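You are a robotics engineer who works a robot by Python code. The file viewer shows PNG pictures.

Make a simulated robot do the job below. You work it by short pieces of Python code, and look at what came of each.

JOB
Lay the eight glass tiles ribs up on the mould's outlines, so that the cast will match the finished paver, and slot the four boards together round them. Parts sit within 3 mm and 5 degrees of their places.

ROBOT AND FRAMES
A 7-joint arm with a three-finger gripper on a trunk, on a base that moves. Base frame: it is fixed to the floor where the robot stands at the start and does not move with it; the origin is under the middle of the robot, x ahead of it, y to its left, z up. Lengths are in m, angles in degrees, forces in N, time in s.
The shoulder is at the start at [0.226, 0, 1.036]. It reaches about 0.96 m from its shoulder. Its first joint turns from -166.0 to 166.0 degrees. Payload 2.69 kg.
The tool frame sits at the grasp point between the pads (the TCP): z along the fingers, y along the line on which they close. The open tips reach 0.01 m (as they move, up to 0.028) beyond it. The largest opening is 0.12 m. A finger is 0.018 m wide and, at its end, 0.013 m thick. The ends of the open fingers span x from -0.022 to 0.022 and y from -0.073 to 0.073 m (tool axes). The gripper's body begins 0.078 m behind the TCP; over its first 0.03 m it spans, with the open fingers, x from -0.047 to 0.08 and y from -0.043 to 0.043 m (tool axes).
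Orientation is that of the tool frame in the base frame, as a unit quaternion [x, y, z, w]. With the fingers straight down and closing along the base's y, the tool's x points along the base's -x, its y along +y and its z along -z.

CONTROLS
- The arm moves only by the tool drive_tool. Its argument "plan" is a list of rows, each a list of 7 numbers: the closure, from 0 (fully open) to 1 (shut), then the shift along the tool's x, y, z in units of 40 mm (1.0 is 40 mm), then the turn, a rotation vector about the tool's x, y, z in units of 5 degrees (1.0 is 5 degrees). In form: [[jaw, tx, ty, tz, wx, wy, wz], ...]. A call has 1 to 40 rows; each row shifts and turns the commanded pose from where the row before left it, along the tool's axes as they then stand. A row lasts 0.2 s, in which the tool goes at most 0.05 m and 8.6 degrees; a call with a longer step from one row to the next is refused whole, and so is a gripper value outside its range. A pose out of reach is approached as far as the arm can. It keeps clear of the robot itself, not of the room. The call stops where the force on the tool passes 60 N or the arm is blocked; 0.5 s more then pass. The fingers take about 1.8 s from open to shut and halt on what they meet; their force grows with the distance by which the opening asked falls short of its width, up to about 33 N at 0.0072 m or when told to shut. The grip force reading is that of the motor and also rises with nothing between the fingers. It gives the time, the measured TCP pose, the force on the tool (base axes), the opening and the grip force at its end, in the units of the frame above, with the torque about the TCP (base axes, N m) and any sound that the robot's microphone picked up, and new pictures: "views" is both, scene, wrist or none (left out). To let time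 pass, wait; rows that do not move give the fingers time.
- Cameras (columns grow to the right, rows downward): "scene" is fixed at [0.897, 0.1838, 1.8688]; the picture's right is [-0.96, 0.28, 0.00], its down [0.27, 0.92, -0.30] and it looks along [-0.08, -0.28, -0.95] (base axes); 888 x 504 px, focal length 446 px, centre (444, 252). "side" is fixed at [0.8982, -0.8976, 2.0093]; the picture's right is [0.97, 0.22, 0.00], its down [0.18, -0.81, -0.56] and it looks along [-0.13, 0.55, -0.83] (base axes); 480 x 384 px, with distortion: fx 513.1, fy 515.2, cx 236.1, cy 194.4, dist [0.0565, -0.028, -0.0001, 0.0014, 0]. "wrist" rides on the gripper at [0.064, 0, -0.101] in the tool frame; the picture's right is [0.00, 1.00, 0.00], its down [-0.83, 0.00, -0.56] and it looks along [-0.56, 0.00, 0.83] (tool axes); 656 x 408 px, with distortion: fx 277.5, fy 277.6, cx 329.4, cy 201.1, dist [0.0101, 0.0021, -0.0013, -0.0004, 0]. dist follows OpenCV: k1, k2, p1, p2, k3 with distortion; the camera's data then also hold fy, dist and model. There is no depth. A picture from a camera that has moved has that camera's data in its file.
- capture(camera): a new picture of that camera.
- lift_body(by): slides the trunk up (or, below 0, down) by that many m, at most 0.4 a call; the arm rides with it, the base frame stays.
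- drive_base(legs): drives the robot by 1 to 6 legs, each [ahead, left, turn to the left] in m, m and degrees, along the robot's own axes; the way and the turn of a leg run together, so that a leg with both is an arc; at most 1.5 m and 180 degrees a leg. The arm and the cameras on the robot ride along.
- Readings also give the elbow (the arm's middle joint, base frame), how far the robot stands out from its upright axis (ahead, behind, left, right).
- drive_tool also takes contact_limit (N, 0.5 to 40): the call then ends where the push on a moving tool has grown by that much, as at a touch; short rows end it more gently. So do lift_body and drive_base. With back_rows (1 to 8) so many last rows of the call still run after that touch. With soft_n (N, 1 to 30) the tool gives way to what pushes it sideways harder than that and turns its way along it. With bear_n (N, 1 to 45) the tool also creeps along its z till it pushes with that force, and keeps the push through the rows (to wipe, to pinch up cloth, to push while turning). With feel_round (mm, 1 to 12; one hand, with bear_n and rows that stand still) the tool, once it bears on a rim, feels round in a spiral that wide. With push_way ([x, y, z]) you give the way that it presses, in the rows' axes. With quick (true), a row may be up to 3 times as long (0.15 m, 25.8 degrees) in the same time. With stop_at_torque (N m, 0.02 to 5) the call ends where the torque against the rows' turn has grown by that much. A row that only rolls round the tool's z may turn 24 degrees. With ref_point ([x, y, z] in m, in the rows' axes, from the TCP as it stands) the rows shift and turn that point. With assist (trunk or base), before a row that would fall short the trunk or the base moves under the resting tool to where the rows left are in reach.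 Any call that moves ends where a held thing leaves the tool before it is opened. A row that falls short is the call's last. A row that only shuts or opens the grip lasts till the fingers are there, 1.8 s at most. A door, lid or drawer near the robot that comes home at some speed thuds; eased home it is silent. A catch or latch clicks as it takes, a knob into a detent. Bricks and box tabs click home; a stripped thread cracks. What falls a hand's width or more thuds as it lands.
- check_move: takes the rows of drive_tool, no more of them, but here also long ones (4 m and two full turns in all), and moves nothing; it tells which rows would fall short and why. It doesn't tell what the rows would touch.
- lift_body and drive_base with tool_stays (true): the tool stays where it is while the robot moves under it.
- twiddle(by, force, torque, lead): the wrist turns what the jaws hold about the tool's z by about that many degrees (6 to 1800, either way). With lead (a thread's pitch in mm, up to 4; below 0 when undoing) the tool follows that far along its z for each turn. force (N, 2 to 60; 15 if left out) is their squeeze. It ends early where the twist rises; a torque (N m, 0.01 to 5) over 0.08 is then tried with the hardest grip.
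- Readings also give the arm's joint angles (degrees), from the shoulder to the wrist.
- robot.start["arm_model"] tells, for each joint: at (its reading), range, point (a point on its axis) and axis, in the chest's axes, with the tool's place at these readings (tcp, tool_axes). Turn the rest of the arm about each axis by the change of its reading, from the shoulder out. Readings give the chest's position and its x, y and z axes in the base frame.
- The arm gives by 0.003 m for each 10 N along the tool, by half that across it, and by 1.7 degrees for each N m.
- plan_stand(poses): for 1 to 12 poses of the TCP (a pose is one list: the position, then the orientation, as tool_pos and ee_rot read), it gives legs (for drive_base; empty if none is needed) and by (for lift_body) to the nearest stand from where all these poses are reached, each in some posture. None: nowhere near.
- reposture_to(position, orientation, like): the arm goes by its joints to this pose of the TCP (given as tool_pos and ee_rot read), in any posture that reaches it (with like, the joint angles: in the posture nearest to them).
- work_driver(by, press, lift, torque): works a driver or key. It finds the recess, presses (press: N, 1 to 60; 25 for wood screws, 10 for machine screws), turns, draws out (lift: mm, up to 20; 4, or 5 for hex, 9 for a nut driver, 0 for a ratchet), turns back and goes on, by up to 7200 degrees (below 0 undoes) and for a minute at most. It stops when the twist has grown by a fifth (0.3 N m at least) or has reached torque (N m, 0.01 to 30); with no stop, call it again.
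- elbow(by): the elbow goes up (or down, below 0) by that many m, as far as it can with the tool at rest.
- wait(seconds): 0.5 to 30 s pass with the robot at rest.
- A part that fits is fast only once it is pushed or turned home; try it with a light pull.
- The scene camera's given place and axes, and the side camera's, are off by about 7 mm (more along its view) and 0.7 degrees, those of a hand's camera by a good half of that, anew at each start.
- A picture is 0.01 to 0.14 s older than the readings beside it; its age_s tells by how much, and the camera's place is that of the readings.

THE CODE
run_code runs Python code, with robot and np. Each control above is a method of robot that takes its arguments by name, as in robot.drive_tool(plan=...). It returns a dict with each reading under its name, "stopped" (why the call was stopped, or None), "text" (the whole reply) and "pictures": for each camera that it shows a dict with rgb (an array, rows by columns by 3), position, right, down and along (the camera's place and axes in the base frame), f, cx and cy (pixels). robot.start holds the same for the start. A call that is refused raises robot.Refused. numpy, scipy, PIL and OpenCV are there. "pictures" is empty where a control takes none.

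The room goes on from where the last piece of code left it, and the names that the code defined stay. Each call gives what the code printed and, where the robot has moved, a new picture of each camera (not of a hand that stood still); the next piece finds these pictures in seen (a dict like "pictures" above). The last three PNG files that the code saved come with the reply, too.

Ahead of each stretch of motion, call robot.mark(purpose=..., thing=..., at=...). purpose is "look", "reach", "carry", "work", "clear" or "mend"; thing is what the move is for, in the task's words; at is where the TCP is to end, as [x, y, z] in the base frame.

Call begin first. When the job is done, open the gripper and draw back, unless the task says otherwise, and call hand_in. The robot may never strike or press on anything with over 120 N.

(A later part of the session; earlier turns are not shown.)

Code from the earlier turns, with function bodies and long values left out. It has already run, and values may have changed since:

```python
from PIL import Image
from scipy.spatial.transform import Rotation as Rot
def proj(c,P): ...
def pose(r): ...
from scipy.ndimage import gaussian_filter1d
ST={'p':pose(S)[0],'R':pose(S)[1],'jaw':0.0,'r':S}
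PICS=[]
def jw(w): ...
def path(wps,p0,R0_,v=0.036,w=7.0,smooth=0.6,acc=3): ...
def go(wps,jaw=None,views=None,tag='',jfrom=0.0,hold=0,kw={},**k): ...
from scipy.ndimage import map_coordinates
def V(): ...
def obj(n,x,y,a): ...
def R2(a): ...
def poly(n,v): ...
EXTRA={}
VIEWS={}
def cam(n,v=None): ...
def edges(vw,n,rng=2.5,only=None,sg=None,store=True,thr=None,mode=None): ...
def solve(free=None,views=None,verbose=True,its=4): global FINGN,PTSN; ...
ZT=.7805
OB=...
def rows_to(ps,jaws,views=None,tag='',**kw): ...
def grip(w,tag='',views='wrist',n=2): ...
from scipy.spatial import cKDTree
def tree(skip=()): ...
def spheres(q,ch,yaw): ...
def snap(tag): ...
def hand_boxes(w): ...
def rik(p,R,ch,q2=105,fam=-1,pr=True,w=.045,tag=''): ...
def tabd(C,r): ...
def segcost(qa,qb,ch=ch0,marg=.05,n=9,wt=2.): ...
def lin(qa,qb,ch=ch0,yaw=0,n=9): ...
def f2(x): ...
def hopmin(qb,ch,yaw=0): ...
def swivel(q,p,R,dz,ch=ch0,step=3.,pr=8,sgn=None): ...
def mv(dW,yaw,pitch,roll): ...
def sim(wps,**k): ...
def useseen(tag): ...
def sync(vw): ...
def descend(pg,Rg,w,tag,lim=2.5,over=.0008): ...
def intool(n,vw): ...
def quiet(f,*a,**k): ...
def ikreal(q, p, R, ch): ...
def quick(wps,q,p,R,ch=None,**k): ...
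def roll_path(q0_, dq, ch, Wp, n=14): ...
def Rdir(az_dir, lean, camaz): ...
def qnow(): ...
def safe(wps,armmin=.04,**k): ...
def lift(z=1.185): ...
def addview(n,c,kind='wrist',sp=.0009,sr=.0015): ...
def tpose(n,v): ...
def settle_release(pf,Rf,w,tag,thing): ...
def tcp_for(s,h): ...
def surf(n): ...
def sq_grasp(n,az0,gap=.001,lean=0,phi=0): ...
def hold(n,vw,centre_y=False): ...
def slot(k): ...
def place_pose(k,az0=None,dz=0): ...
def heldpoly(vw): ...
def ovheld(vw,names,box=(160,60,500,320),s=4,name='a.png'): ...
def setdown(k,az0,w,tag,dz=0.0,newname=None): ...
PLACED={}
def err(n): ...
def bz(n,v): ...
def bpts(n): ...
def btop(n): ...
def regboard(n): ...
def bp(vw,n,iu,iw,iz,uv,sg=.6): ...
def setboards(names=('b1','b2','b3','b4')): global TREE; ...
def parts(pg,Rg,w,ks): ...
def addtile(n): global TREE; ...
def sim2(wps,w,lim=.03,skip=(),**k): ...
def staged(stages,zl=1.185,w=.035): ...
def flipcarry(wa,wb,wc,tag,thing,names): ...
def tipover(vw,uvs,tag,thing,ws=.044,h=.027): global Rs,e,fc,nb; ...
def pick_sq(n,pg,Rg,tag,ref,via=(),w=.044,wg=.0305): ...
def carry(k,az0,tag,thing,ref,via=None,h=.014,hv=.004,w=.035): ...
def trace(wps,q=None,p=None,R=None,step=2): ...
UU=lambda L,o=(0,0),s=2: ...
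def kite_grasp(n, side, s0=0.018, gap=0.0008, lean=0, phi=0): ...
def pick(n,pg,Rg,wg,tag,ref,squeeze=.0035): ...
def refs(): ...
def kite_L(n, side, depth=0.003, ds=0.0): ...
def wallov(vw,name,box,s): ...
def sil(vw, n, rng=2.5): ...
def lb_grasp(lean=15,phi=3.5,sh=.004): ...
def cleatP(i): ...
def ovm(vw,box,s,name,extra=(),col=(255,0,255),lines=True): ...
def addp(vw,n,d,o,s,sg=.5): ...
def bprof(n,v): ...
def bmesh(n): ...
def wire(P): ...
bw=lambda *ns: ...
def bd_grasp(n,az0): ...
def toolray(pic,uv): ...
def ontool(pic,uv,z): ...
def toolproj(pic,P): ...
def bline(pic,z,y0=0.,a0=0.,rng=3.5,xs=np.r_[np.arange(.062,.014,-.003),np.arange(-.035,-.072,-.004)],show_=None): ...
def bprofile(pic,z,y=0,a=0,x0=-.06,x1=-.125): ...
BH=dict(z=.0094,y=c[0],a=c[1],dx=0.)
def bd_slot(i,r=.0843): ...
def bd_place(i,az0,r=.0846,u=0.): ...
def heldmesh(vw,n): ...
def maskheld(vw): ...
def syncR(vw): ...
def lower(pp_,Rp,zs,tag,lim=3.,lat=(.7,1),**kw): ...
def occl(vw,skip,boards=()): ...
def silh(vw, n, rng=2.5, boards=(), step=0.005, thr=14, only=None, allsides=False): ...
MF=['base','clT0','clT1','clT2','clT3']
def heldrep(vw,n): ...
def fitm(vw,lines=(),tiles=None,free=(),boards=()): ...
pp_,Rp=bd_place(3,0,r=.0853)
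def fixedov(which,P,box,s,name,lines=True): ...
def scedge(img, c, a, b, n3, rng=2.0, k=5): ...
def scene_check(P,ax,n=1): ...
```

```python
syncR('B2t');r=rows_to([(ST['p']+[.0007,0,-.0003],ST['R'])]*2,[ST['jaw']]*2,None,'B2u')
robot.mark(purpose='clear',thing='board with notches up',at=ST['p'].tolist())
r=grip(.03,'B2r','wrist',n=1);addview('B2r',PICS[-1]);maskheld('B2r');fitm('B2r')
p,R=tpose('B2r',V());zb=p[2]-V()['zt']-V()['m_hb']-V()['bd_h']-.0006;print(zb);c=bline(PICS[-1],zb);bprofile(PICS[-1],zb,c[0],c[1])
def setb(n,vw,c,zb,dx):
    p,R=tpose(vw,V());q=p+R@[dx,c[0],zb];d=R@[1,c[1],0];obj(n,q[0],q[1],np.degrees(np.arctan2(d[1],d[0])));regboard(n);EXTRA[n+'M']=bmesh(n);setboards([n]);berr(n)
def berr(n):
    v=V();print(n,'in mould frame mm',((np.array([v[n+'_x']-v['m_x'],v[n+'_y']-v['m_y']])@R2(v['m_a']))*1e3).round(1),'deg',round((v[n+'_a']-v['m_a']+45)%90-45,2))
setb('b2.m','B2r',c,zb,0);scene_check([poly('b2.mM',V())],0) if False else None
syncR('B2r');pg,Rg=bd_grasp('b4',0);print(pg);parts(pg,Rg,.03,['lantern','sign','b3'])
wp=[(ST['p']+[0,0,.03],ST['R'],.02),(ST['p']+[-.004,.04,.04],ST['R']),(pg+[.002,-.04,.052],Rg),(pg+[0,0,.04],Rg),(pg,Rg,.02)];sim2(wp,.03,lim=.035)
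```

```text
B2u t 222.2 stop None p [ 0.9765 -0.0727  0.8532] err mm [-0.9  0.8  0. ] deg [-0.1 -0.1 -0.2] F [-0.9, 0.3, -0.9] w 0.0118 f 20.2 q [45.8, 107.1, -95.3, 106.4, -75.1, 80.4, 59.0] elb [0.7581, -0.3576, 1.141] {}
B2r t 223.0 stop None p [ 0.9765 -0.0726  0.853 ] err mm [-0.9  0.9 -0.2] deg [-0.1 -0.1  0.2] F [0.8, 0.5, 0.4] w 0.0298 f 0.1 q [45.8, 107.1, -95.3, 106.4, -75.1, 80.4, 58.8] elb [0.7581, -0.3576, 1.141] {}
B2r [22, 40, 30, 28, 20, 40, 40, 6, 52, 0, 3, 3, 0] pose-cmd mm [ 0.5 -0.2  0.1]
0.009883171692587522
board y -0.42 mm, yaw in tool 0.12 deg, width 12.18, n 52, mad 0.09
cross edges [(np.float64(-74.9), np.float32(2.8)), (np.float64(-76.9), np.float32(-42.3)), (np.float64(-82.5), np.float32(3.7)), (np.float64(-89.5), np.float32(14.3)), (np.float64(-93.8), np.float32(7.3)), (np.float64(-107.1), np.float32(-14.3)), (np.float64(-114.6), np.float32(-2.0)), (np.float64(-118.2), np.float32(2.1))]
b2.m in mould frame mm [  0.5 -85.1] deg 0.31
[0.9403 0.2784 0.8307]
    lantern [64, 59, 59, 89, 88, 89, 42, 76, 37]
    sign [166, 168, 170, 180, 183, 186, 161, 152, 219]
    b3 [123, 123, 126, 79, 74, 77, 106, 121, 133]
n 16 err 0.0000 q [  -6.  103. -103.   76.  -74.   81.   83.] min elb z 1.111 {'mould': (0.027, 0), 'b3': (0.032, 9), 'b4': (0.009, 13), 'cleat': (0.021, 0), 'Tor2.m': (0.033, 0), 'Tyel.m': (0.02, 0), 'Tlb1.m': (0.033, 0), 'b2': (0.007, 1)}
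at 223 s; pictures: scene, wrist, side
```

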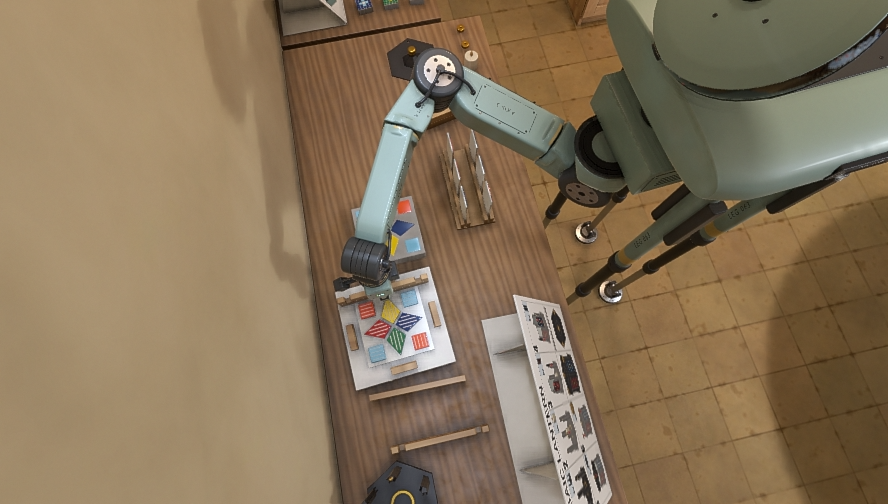

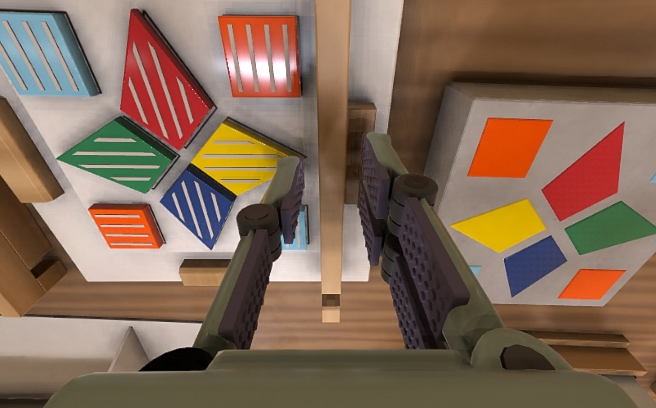

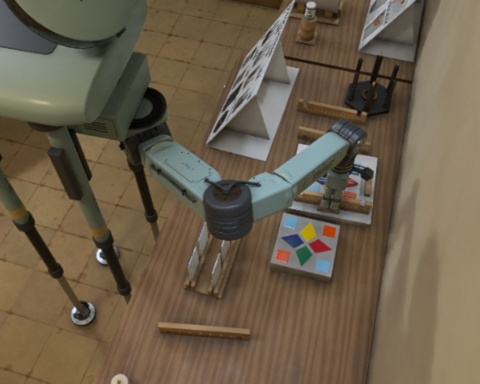

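```python
wp[0]=(ST['p']+[0,0,.034],ST['R'],.02)
robot.mark(purpose='reach',thing='second board with notches up',at=pg.tolist())
r=go(wp,views='wrist',tag='B4a');addview('B4a',PICS[-1]);ovm('B4a',(0,0,656,408),2,'a.png',bw('b4','b3','b2.m'))
zb=pose(r)[0][2]+.0009-ZT-V()['bd_h'];print(zb);c=bline(PICS[-1],zb,rng=5);bprofile(PICS[-1],zb,c[0],c[1])
```

```text
B4a t 226.7 stop None p [0.9405 0.2801 0.8321] err mm [0.2 1.7 1.4] deg [ 0.1 -0.2 -0.2] F [0.5, -0.5, 0.3] w 0.0298 f 0.0 q [-5.9, 103.5, -102.9, 76.4, -73.9, 80.9, 83.6] elb [0.8406, -0.0629, 1.112] {}
0.008035726774094552
board y 1.07 mm, yaw in tool 0.16 deg, width 11.89, n 52, mad 0.05
cross edges [(np.float64(-76.5), np.float32(1.7)), (np.float64(-78.5), np.float32(-33.1)), (np.float64(-84.3), np.float32(2.0)), (np.float64(-91.1), np.float32(12.5)), (np.float64(-93.9), np.float32(3.5)), (np.float64(-96.0), np.float32(3.7)), (np.float64(-108.8), np.float32(13.1))]
at 227 s; pictures: scene, wrist, side, a.png
```

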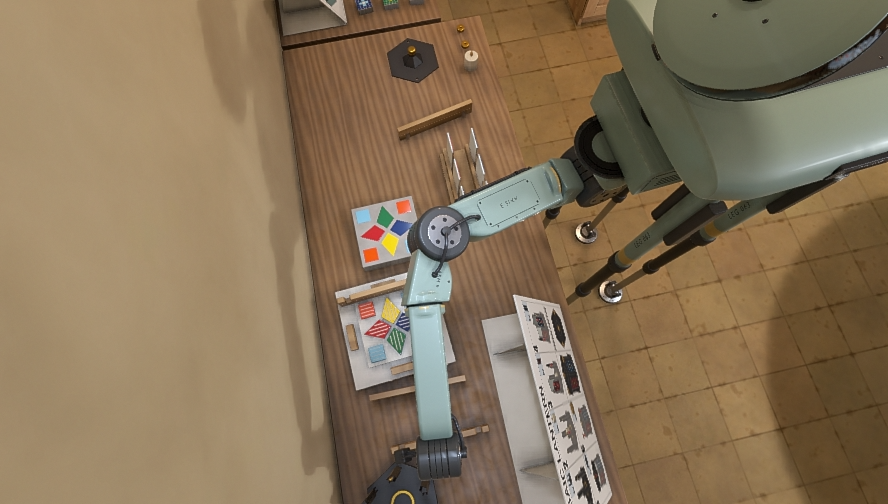

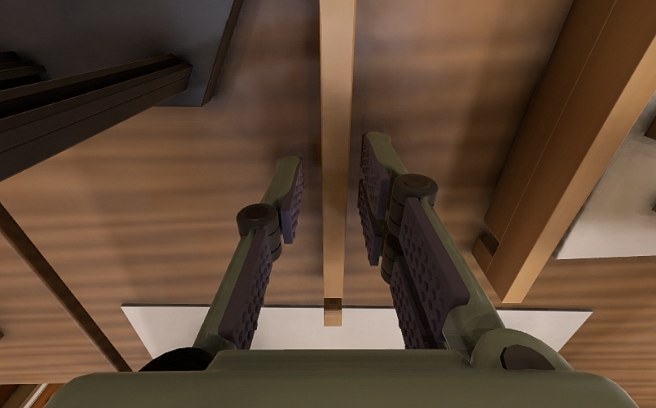

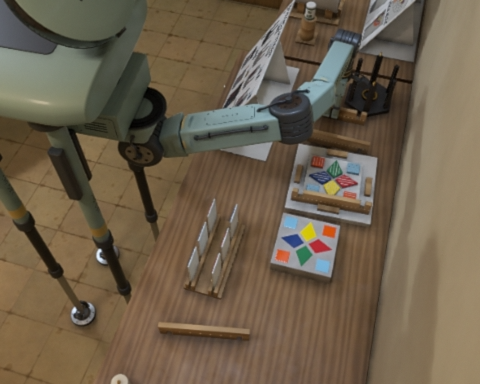

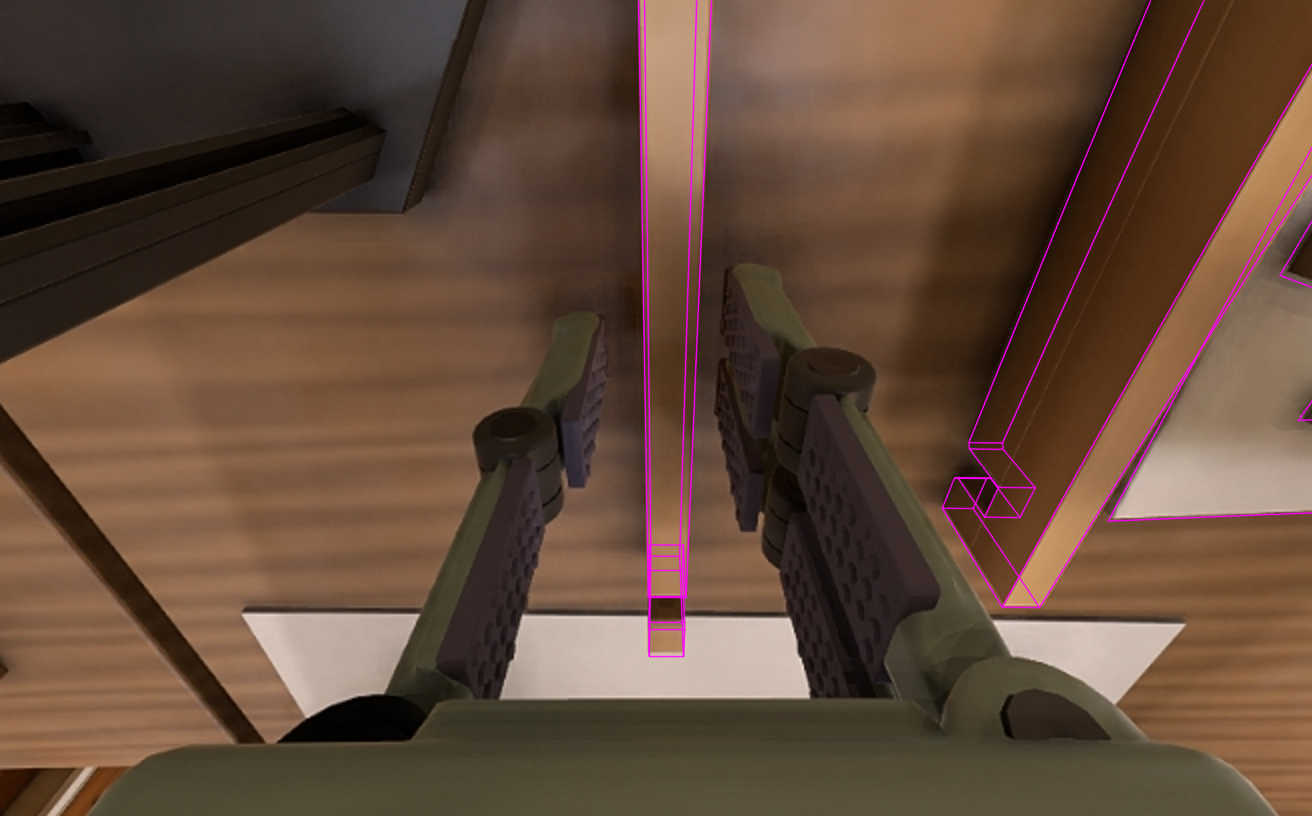

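```python
def bgrip(dx,dy,tag):
    d=ST['R']@[dx,dy,0];p_,R_=ST['p'].copy(),ST['R'].copy()
    r=rows_to([(p_+d*f_,R_) for f_ in(.7,1,1)],[jw(.019),jw(.0065),jw(.0065)],'wrist',tag);addview(tag,PICS[-1]);return r
r=bgrip(-.0016,.001,'B4g');c=bline(PICS[-1],zb);bprofile(PICS[-1],zb,c[0],c[1])
```

```text
B4g t 227.9 stop None p [0.9389 0.2779 0.831 ] err mm [0.2 0.4 0.3] deg [ 0.2 -0.4 -0.5] F [-0.9, 0.8, -0.4] w 0.0122 f 20.1 q [-5.7, 103.6, -102.9, 76.9, -74.0, 80.8, 84.3] elb [0.8391, -0.0652, 1.1129] {}
board y -0.52 mm, yaw in tool 0.01 deg, width 11.90, n 52, mad 0.07
cross edges [(np.float64(-77.7), np.float32(-22.9)), (np.float64(-83.4), np.float32(2.3)), (np.float64(-90.4), np.float32(13.0)), (np.float64(-93.7), np.float32(4.3)), (np.float64(-108.5), np.float32(14.3))]
at 228 s; pictures: scene, wrist, side
```

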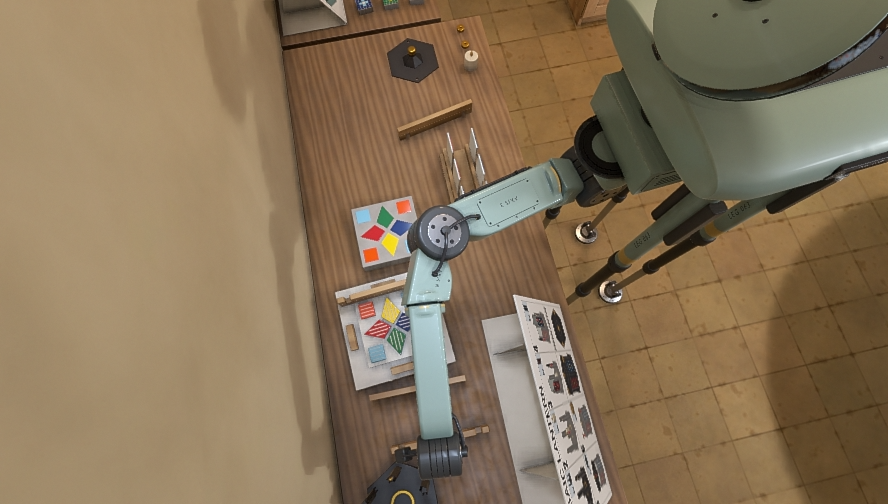

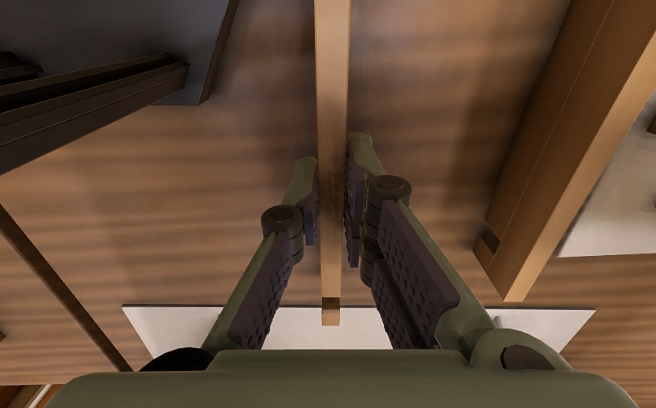

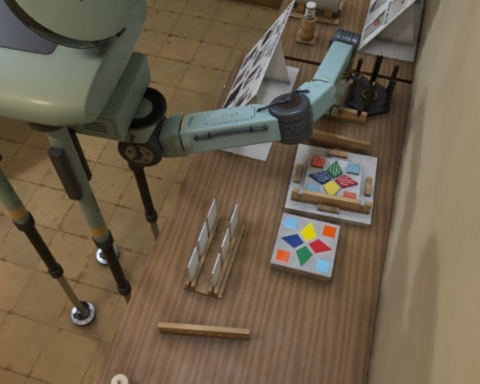

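```python
BH=dict(z=.008,y=-.0003,a=np.radians(.05),dx=-.001);syncR('B4g');OB.pop('b4');TREE=tree()
pp_,Rp=bd_place(1,0,r=.0848);print(pp_)
wp=[(ST['p']+[0,-.001,.015],ST['R'],.012),(ST['p']+[.002,-.02,.062],ST['R']),(pp_+[-.002,.016,.042],Rp),(pp_+[0,0,.028],Rp),(pp_+[0,0,.017],Rp,.012)]
def bhover(tag,n,boards=()):
    addview(tag,PICS[-1]);maskheld(tag);fitm(tag,boards=boards);c=bline(PICS[-1],BH['z']);bprofile(PICS[-1],BH['z'],c[0],c[1]);BH.update(y=c[0],a=c[1])
    p,R=tpose(tag,V());print('hover mm',((p-pp_)*1e3).round(1),'deg',np.degrees(Rot.from_matrix(R@Rp.T).as_rotvec()).round(2));heldrep(tag,n)
    ovm(tag,(0,0,656,360),2,'a.png',[np.r_[poly(k,V()),poly(k,V())[:1]] for k in PLACED]+bw(*boards))
if sim2(wp,.012,lim=.03):
    robot.mark(purpose='carry',thing='second board with notches up',at=pp_.tolist())
    r=go(wp,views='wrist',tag='B4h');bhover('B4h','b4',['b2.m','b3'])
```

```text
[0.9793 0.0962 0.8508]
n 11 err 0.0000 q [ 21. 108. -97.  94. -72.  82.  70.] min elb z 1.115 {'Tgreen.m': (0.028, 10)}
B4h t 230.5 stop None p [0.9789 0.0965 0.8679] err mm [-0.4  0.3  0.1] deg [ 0.   0.2 -0.1] F [0.0, -0.1, -0.2] w 0.0122 f 20.3 q [21.5, 108.3, -97.5, 94.3, -72.0, 81.5, 70.7] elb [0.8239, -0.2326, 1.1467] {}
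B4h [38, 40, 20, 15, 39, 39, 0, 24, 23, 0, 4, 0, 0] pose-cmd mm [0.3 0.1 0.3]
board y -0.48 mm, yaw in tool 0.14 deg, width 11.91, n 50, mad 0.19
cross edges [(np.float64(-75.4), np.float32(1.6)), (np.float64(-77.7), np.float32(-29.6)), (np.float64(-83.4), np.float32(3.5)), (np.float64(-90.4), np.float32(15.0)), (np.float64(-94.0), np.float32(7.0)), (np.float64(-108.5), np.float32(8.9))]
hover mm [ 0.3  0.1 17.3] deg [-0.05  0.2   0.09]
[[107.9, 91.0, 16.9], [108.0, 91.1, 61.4], [-107.6, 91.0, 62.1], [-107.7, 91.0, 17.6], [107.9, 79.1, 16.9], [108.1, 79.1, 61.4], [-107.6, 79.1, 62.1], [-107.7, 79.1, 17.7]]
at 231 s; pictures: scene, wrist, side, a.png
```

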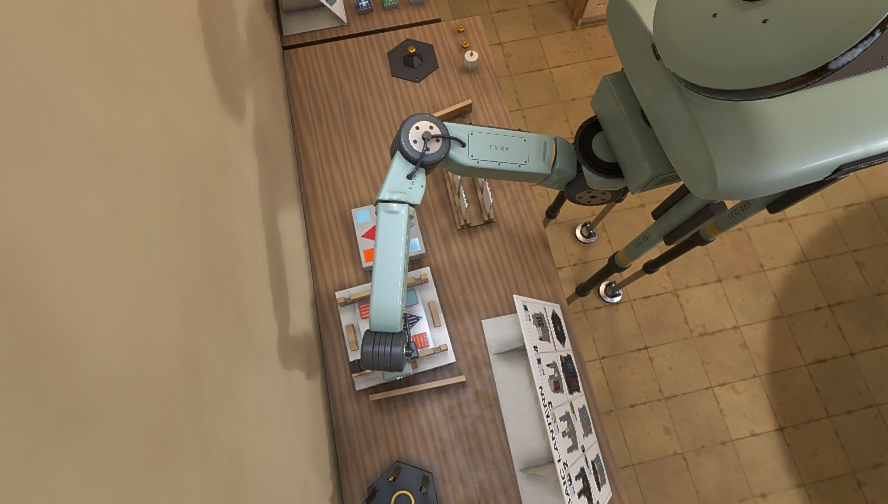

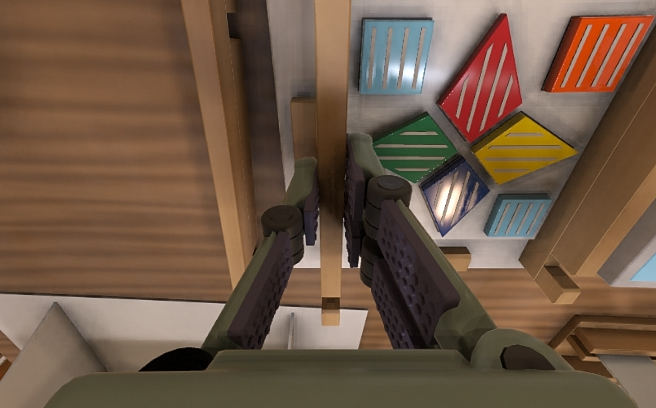

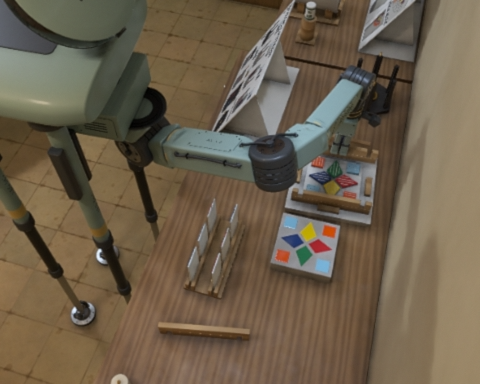

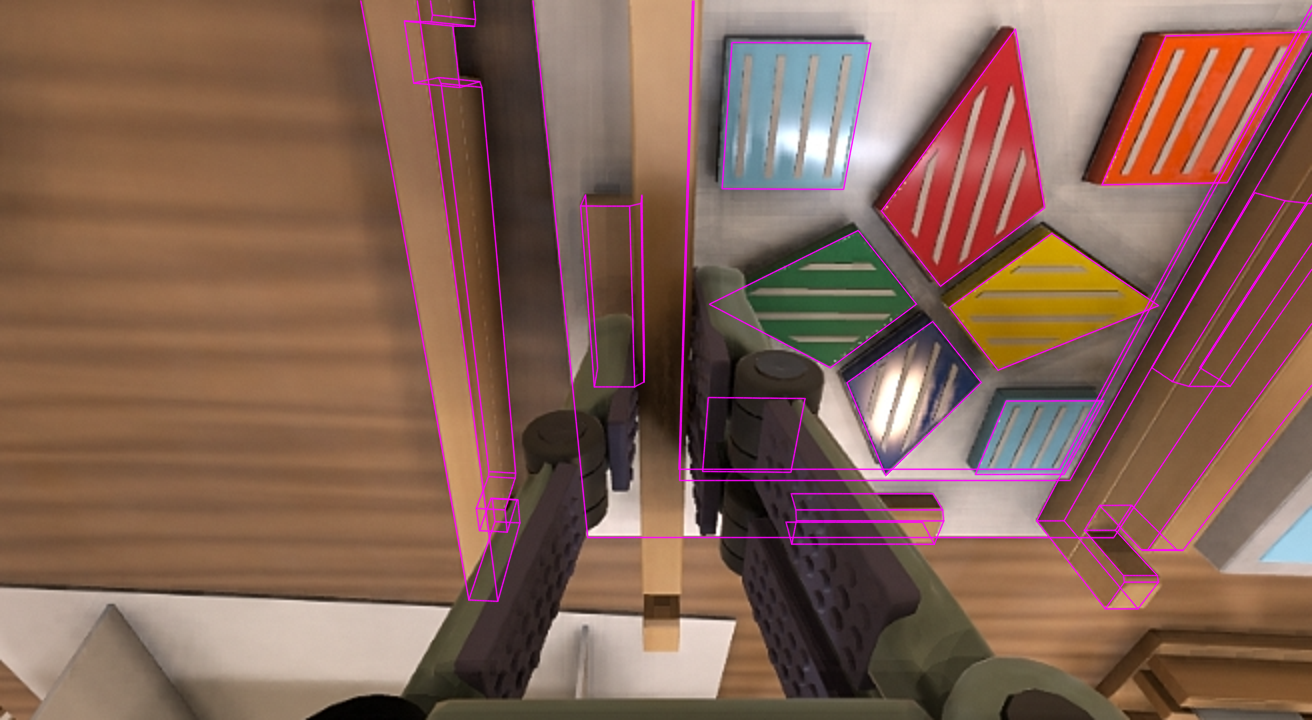

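```python
pp_,Rp=bd_place(1,0,r=.0850);syncR('B4h');print((ST['p']-pp_)*1e3)
r=lower(pp_,Rp,[.014,.010,.006,.003,.001,-.0005,-.002,-.003],'B4s',lim=3.5);heldrep('B4s','b4')
scene_check([heldmesh('B4s','b4'),poly('b2.mM',V())],0) if False else None
```

```text
[ 0.2759  0.0989 17.2776]
B4s t 232.5 stop stopped in row 8: the force on the tool changed by as much as was asked; the commanded pose now lies on the row's line, as far along as the tool got p [0.9779 0.0961 0.8512] err mm [-1.4 -0.1  3.4] deg [-0.  -0.1 -0.1] F [-0.1, 0.7, 1.3] w 0.0122 f 20.3 q [21.3, 107.2, -98.8, 95.0, -73.4, 80.0, 71.3] elb [0.8257, -0.2264, 1.1407] {}
{'ft_torque': [0.0, 0.02, 0.0]}
B4s [40, 27, 16, 17, 40, 40, 0, 20, 24, 0, 0, 0, 0] pose-cmd mm [-0.4  0.6  3.7]
board y -0.39 mm, yaw in tool 0.24 deg, width 12.14, n 49, mad 0.13
cross edges [(np.float64(-77.4), np.float32(-28.6)), (np.float64(-83.3), np.float32(3.4)), (np.float64(-90.2), np.float32(11.1)), (np.float64(-93.9), np.float32(6.6)), (np.float64(-107.8), np.float32(8.7))]
off mm [-0.4  0.6  0.7] deg [-0.07 -0.14  0.03]
[[107.6, 91.6, 0.9], [107.5, 91.6, 45.4], [-108.2, 91.5, 44.9], [-108.1, 91.5, 0.4], [107.6, 79.7, 0.9], [107.5, 79.7, 45.4], [-108.1, 79.6, 44.9], [-108.0, 79.6, 0.4]]
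at 233 s; pictures: scene, wrist, side
```

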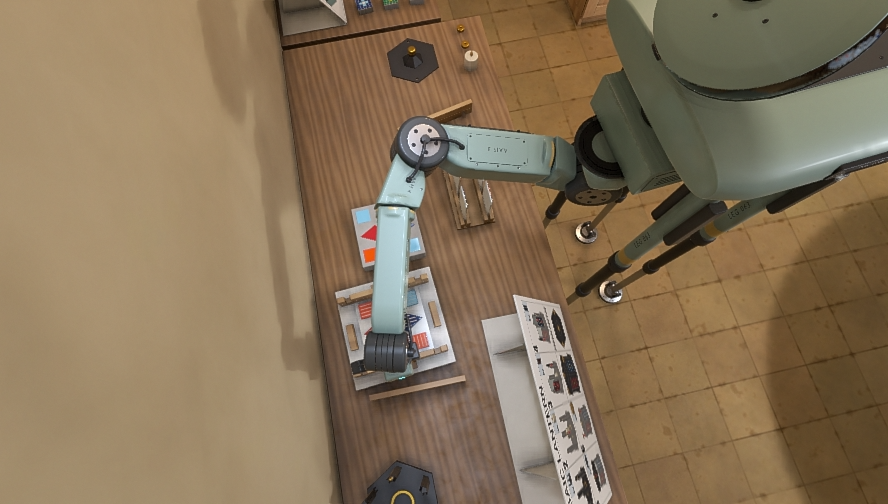

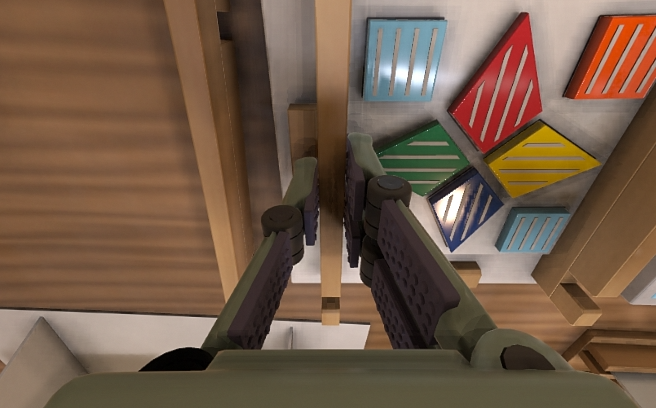

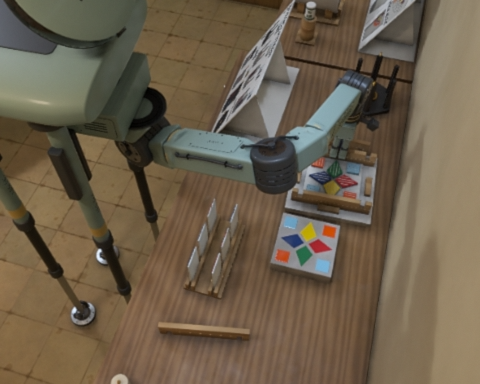

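```python
scene_check([heldmesh('B4s','b4'),poly('b2.mM',V())],0)
fixedov('scene',wire(heldmesh('B4s','b4'))+bw('b2.m'),(325,262,465,395),9,'a.png',lines=False);ovm('B4s',(500,220,656,340),8,'b.png',bw('b2.m'))
```

```text
base [(0.47, 103), (-0.67, 150)]
cleat 0 [(1.06, 36), (-0.18, 77)]
cleat 2 [(-0.47, 45), (0.19, 93)]
board [(0, (2.16, 6)), (1, (0.42, 42)), (2, (-0.87, 16)), (7, (1.43, 22)), (8, (1.42, 85)), (13, (-0.21, 76)), (14, (0.39, 115)), (15, (-0.64, 103))]
board [(0, (3.86, 19)), (1, (0.68, 49)), (2, (0.33, 38)), (7, (0.95, 53)), (8, (0.69, 41)), (13, (-0.54, 59)), (14, (0.66, 42)), (15, (-0.44, 90))]
at 233 s; pictures: a.png, b.png
```

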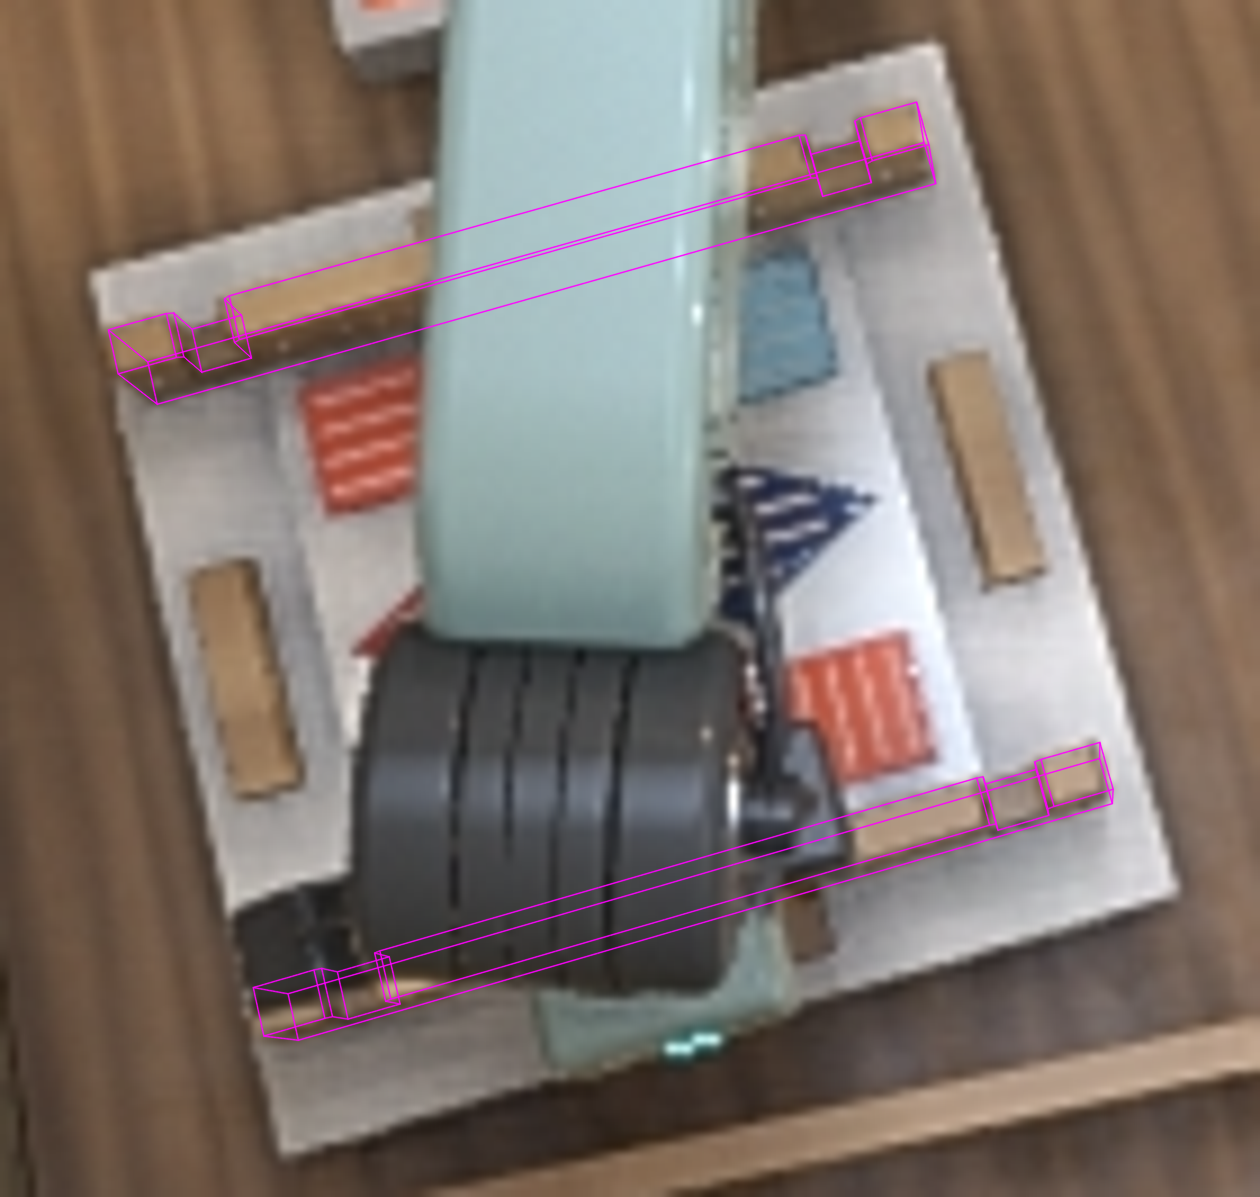

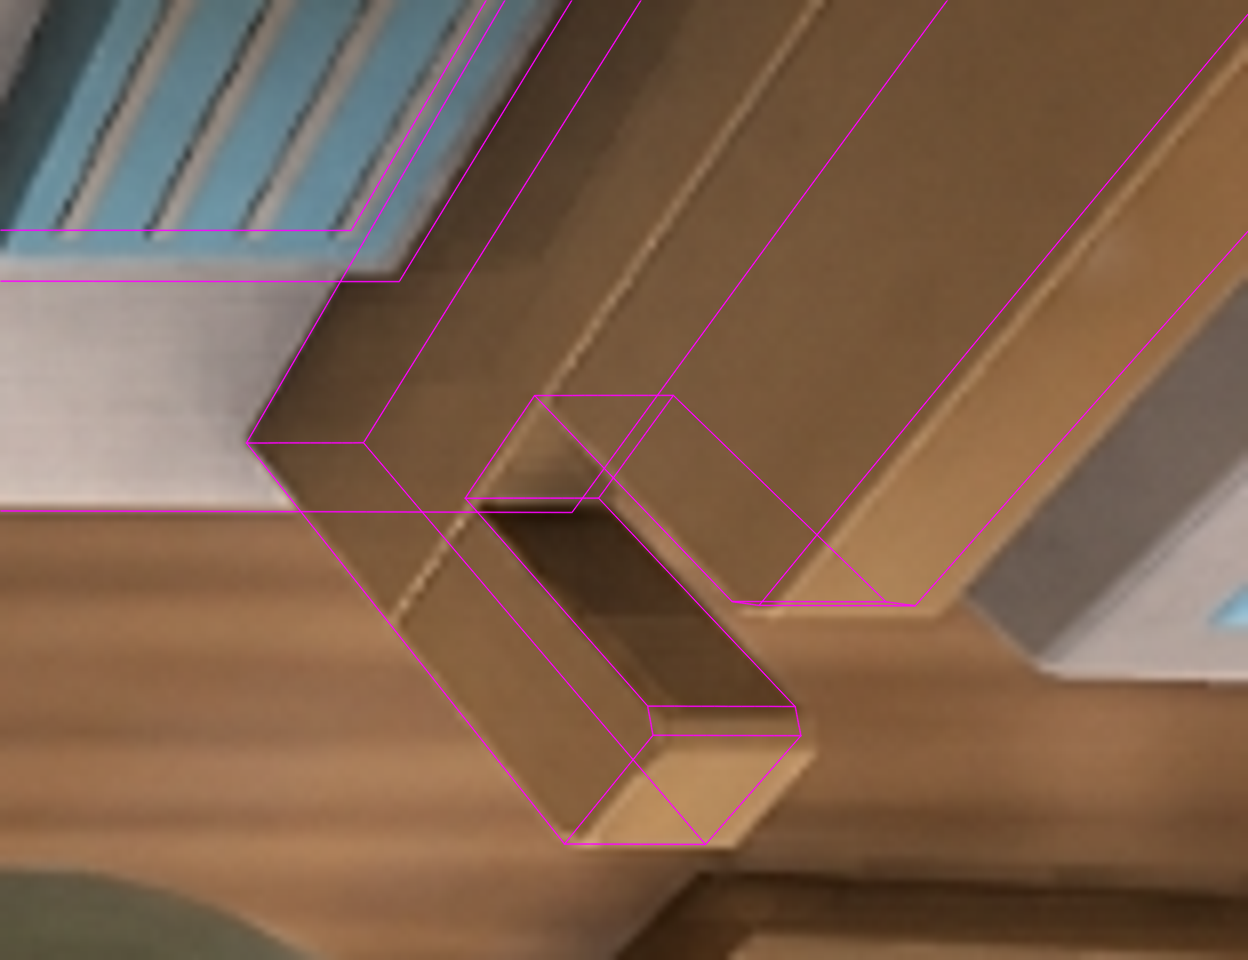

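```python
syncR('B4s');r=rows_to([(ST['p']+[.0002,-.001,.0002],ST['R'])]*2,[ST['jaw']]*2,None,'B4u')
robot.mark(purpose='clear',thing='second board with notches up',at=ST['p'].tolist())
r=grip(.03,'B4r','wrist',n=1);addview('B4r',PICS[-1]);maskheld('B4r');fitm('B4r',boards=['b2.m','b3'])
p,R=tpose('B4r',V());zb=p[2]-V()['zt']-V()['m_hb']-V()['bd_h']-.0006;print(zb);c=bline(PICS[-1],zb);bprofile(PICS[-1],zb,c[0],c[1])
setb('b4.m','B4r',c,zb,-.0006)
syncR('B4r');pg,Rg=bd_grasp('b3',0);print(pg);parts(pg,Rg,.03,['lantern','b4','mould','cleat'])
wp=[(ST['p']+[0,0,.034],ST['R'],.02),(pg+[.002,-.004,.052],Rg),(pg+[0,0,.035],Rg),(pg,Rg,.02)];sim2(wp,.03,lim=.035)
```

```text
B4u t 233.2 stop None p [0.9773 0.0955 0.8511] err mm [-1.8 -0.4 -0.5] deg [ 0.2  0.  -0.2] F [0.0, 0.7, -1.1] w 0.0122 f 19.7 q [21.5, 107.3, -98.7, 95.2, -73.4, 80.0, 71.4] elb [0.8278, -0.2306, 1.1385] {}
B4r t 233.9 stop None p [0.9773 0.0954 0.8511] err mm [-1.8 -0.5 -0.5] deg [0.2 0.  0.1] F [0.5, -0.7, 0.1] w 0.0297 f 0.1 q [21.5, 107.3, -98.7, 95.2, -73.4, 80.0, 70.9] elb [0.8278, -0.2306, 1.1385] {}
B4r [39, 28, 15, 14, 40, 40, 9, 20, 25, 0, 5, 0, 0] pose-cmd mm [-0.3 -0.   0.7]
0.008993613593947857
board y -0.61 mm, yaw in tool 0.37 deg, width 12.07, n 52, mad 0.17
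cross edges [(np.float64(-77.8), np.float32(-25.6)), (np.float64(-83.6), np.float32(4.3)), (np.float64(-90.5), np.float32(11.6)), (np.float64(-93.8), np.float32(5.5)), (np.float64(-107.9), np.float32(12.6))]
b4.m in mould frame mm [-0.  84.7] deg 0.17
[0.9596 0.1627 0.8307]
    lantern [146, 140, 140, 186, 186, 186, 128, 158, 149]
    b4 [74, 74, 75, 30, 24, 25, 68, 77, 87]
    mould [47, 62, 72, 5, 41, 55, 108, 112, 124]
    cleat [57, 64, 71, 12, 29, 43, 98, 101, 113]
n 8 err 0.0000 q [  12.  106. -102.   91.  -74.   79.   81.] min elb z 1.128 {'mould': (0.005, 7), 'b3': (0.009, 5), 'cleat': (0.012, 6), 'Tlb2.m': (0.022, 0), 'Tgreen.m': (0.019, 0), 'Tor1.m': (0.022, 0), 'b4': (0.008, 0)}
at 234 s; pictures: scene, wrist, side
```

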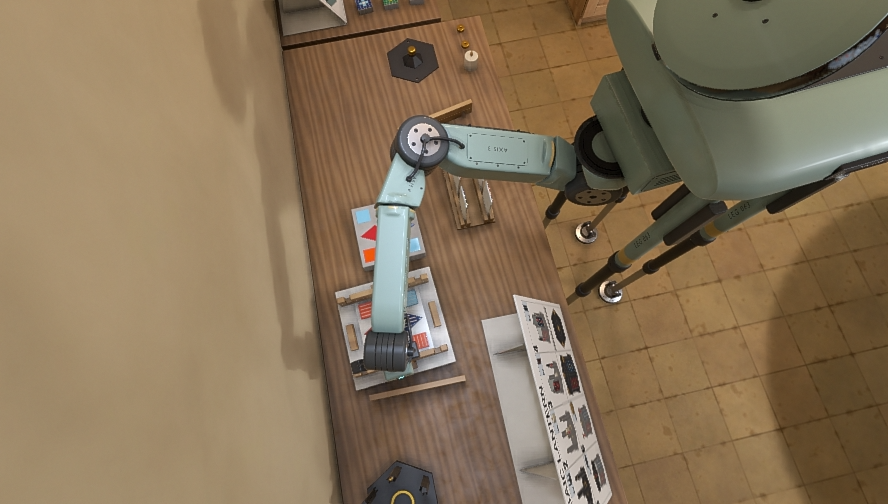

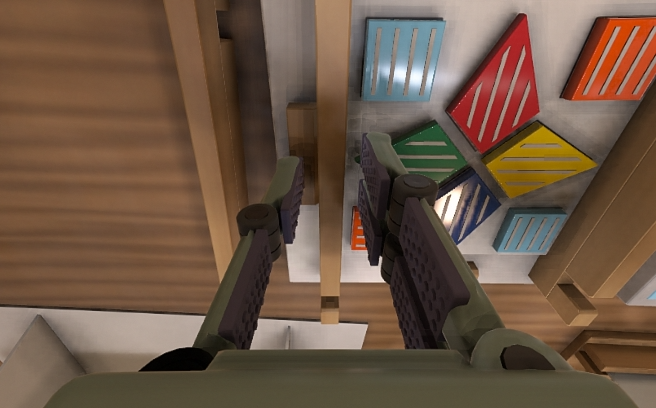

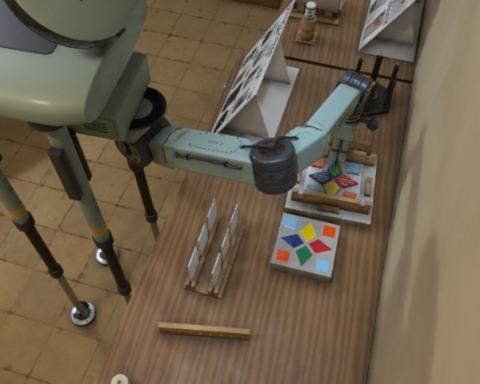

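```python
robot.mark(purpose='reach',thing='board with notches down',at=pg.tolist())
r=go(wp,jaw=jw(.025),jfrom=.35,views='wrist',tag='B3a');addview('B3a',PICS[-1])
VIEWS['B3a']['heldp']=None;fitm('B3a',boards=['b2.m','b4.m','b3']);ovm('B3a',(0,0,656,408),2,'a.png',bw('b4.m','b3','b2.m'))
zb=tpose('B3a',V())[0][2]-ZT-V()['bd_h'];print(zb,pose(r)[0][2]+.0009-ZT-V()['bd_h']);c=bline(PICS[-1],zb,rng=5);bprofile(PICS[-1],zb,c[0],c[1])
p,R=tpose('B3a',V());print('centre by world pose',((np.r_[V()['b3_x'],V()['b3_y'],ZT+V()['bd_h']]-p)@R*1e3).round(1))
```

```text
B3a t 236.5 stop None p [0.9589 0.1643 0.8312] err mm [-0.7  1.6  0.5] deg [-0.3  0.1 -0.5] F [-0.4, 0.2, -0.9] w 0.0243 f 0.0 q [11.6, 106.0, -101.7, 91.2, -74.0, 78.7, 81.6] elb [0.84, -0.1727, 1.1291] {}
B3a [5, 0, 15, 5, 0, 6, 20, 0, 3, 0, 0, 9, 0] pose-cmd mm [0.9 1.1 0.6]
0.006358901611645394 0.0071357267740946514
board y 0.67 mm, yaw in tool -0.37 deg, width 11.81, n 52, mad 0.07
cross edges [(np.float64(-108.2), np.float32(10.2))]
centre by world pose [-0.8  1.2  6.4]
at 237 s; pictures: scene, wrist, side, a.png
```

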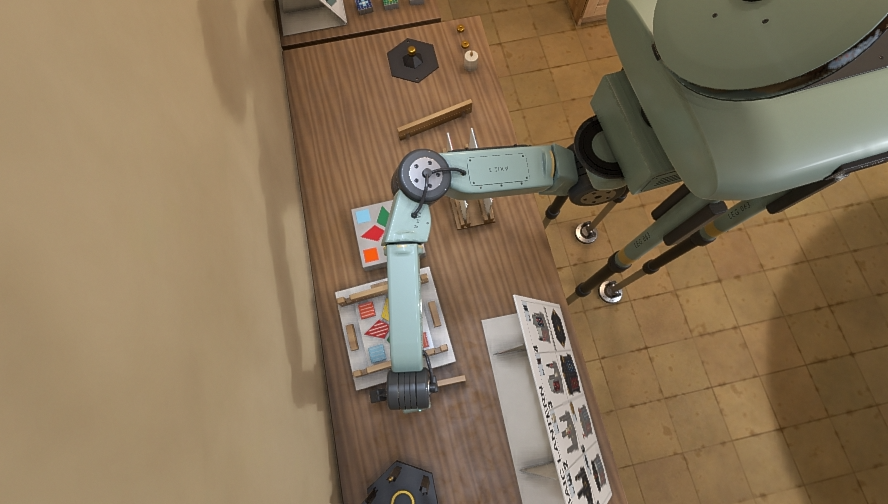

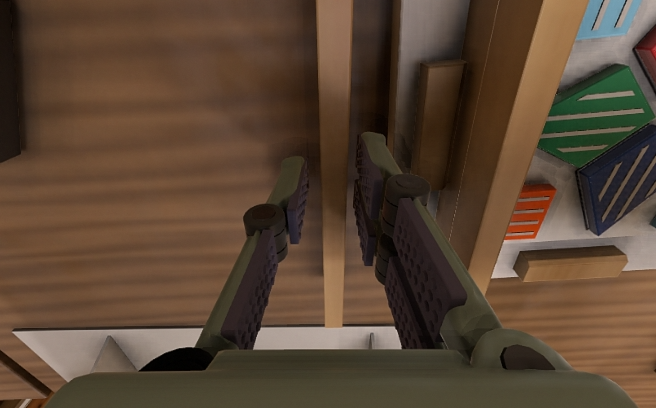

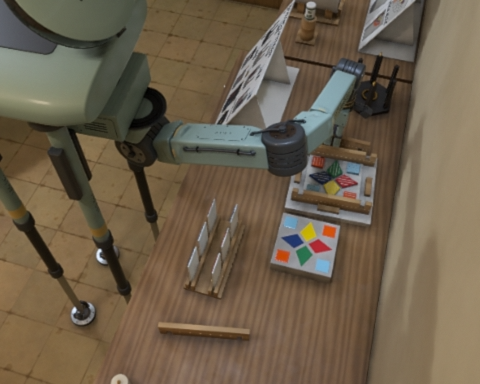

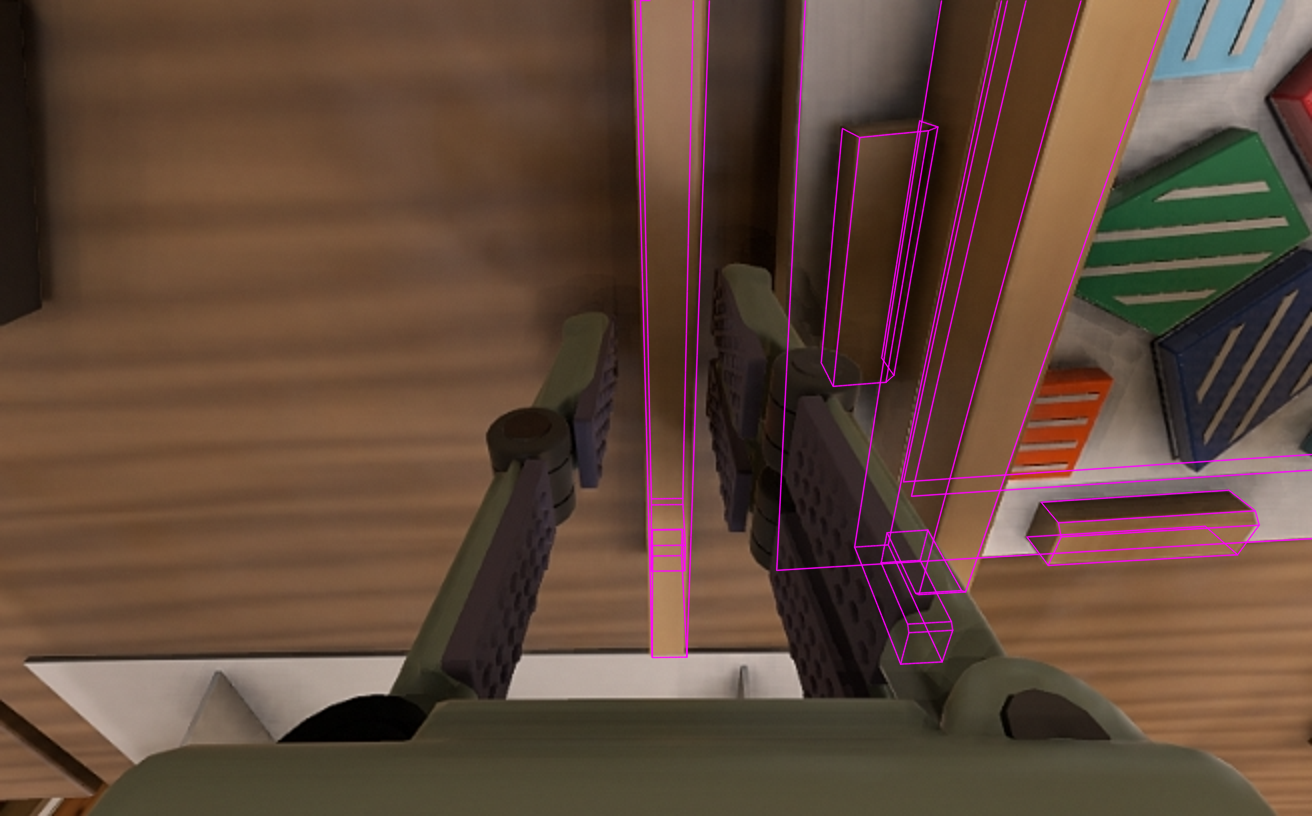

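```python
r=bgrip(-.001,.0008,'B3g');VIEWS['B3g']['heldp']=None;fitm('B3g',boards=['b2.m','b4.m','b3'])
zb=tpose('B3g',V())[0][2]-ZT-V()['bd_h'];print(zb);c=bline(PICS[-1],zb);bprofile(PICS[-1],zb,c[0],c[1])
p,R=tpose('B3g',V());print('centre by world pose',((np.r_[V()['b3_x'],V()['b3_y'],ZT+V()['bd_h']]-p)@R*1e3).round(1))
def boardclear(wps,n):
    v=V();L=np.array([[u,w,z] for u in np.linspace(-v['bd_l'],v['bd_l'],37) for w in(-.006,.006) for z in(BH['z'],BH['z']+v['bd_h'])]);m={}
    T_={k:cKDTree(P) for k,P in OB.items() if k!=n}
    for i,(p,R) in enumerate(path(wps,ST['p'],ST['R'])):
        for k,t in T_.items():
            d=t.query(p+L@R.T)[0].min()
            if d<m.get(k,(9,))[0]: m[k]=(round(float(d),3),i)
    print('board clearance',{k:x for k,x in m.items() if x[0]<.05})
```

```text
B3g t 238.3 stop None p [0.9579 0.1622 0.8314] err mm [-0.7  0.2  0.7] deg [-0.3  0.1 -0.5] F [0.4, -0.2, 0.7] w 0.0121 f 19.6 q [11.8, 106.0, -101.7, 91.5, -74.0, 78.6, 81.8] elb [0.8435, -0.1718, 1.1299] {}
B3g [5, 0, 16, 5, 0, 6, 20, 0, 3, 0, 0, 8, 0] pose-cmd mm [0.7 0.9 0.7]
0.006421688962639581
board y -0.15 mm, yaw in tool 0.02 deg, width 11.78, n 52, mad 0.07
cross edges [(np.float64(-107.0), np.float32(9.5))]
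centre by world pose [0.4 0.1 6.4]
at 238 s; pictures: scene, wrist, side
```

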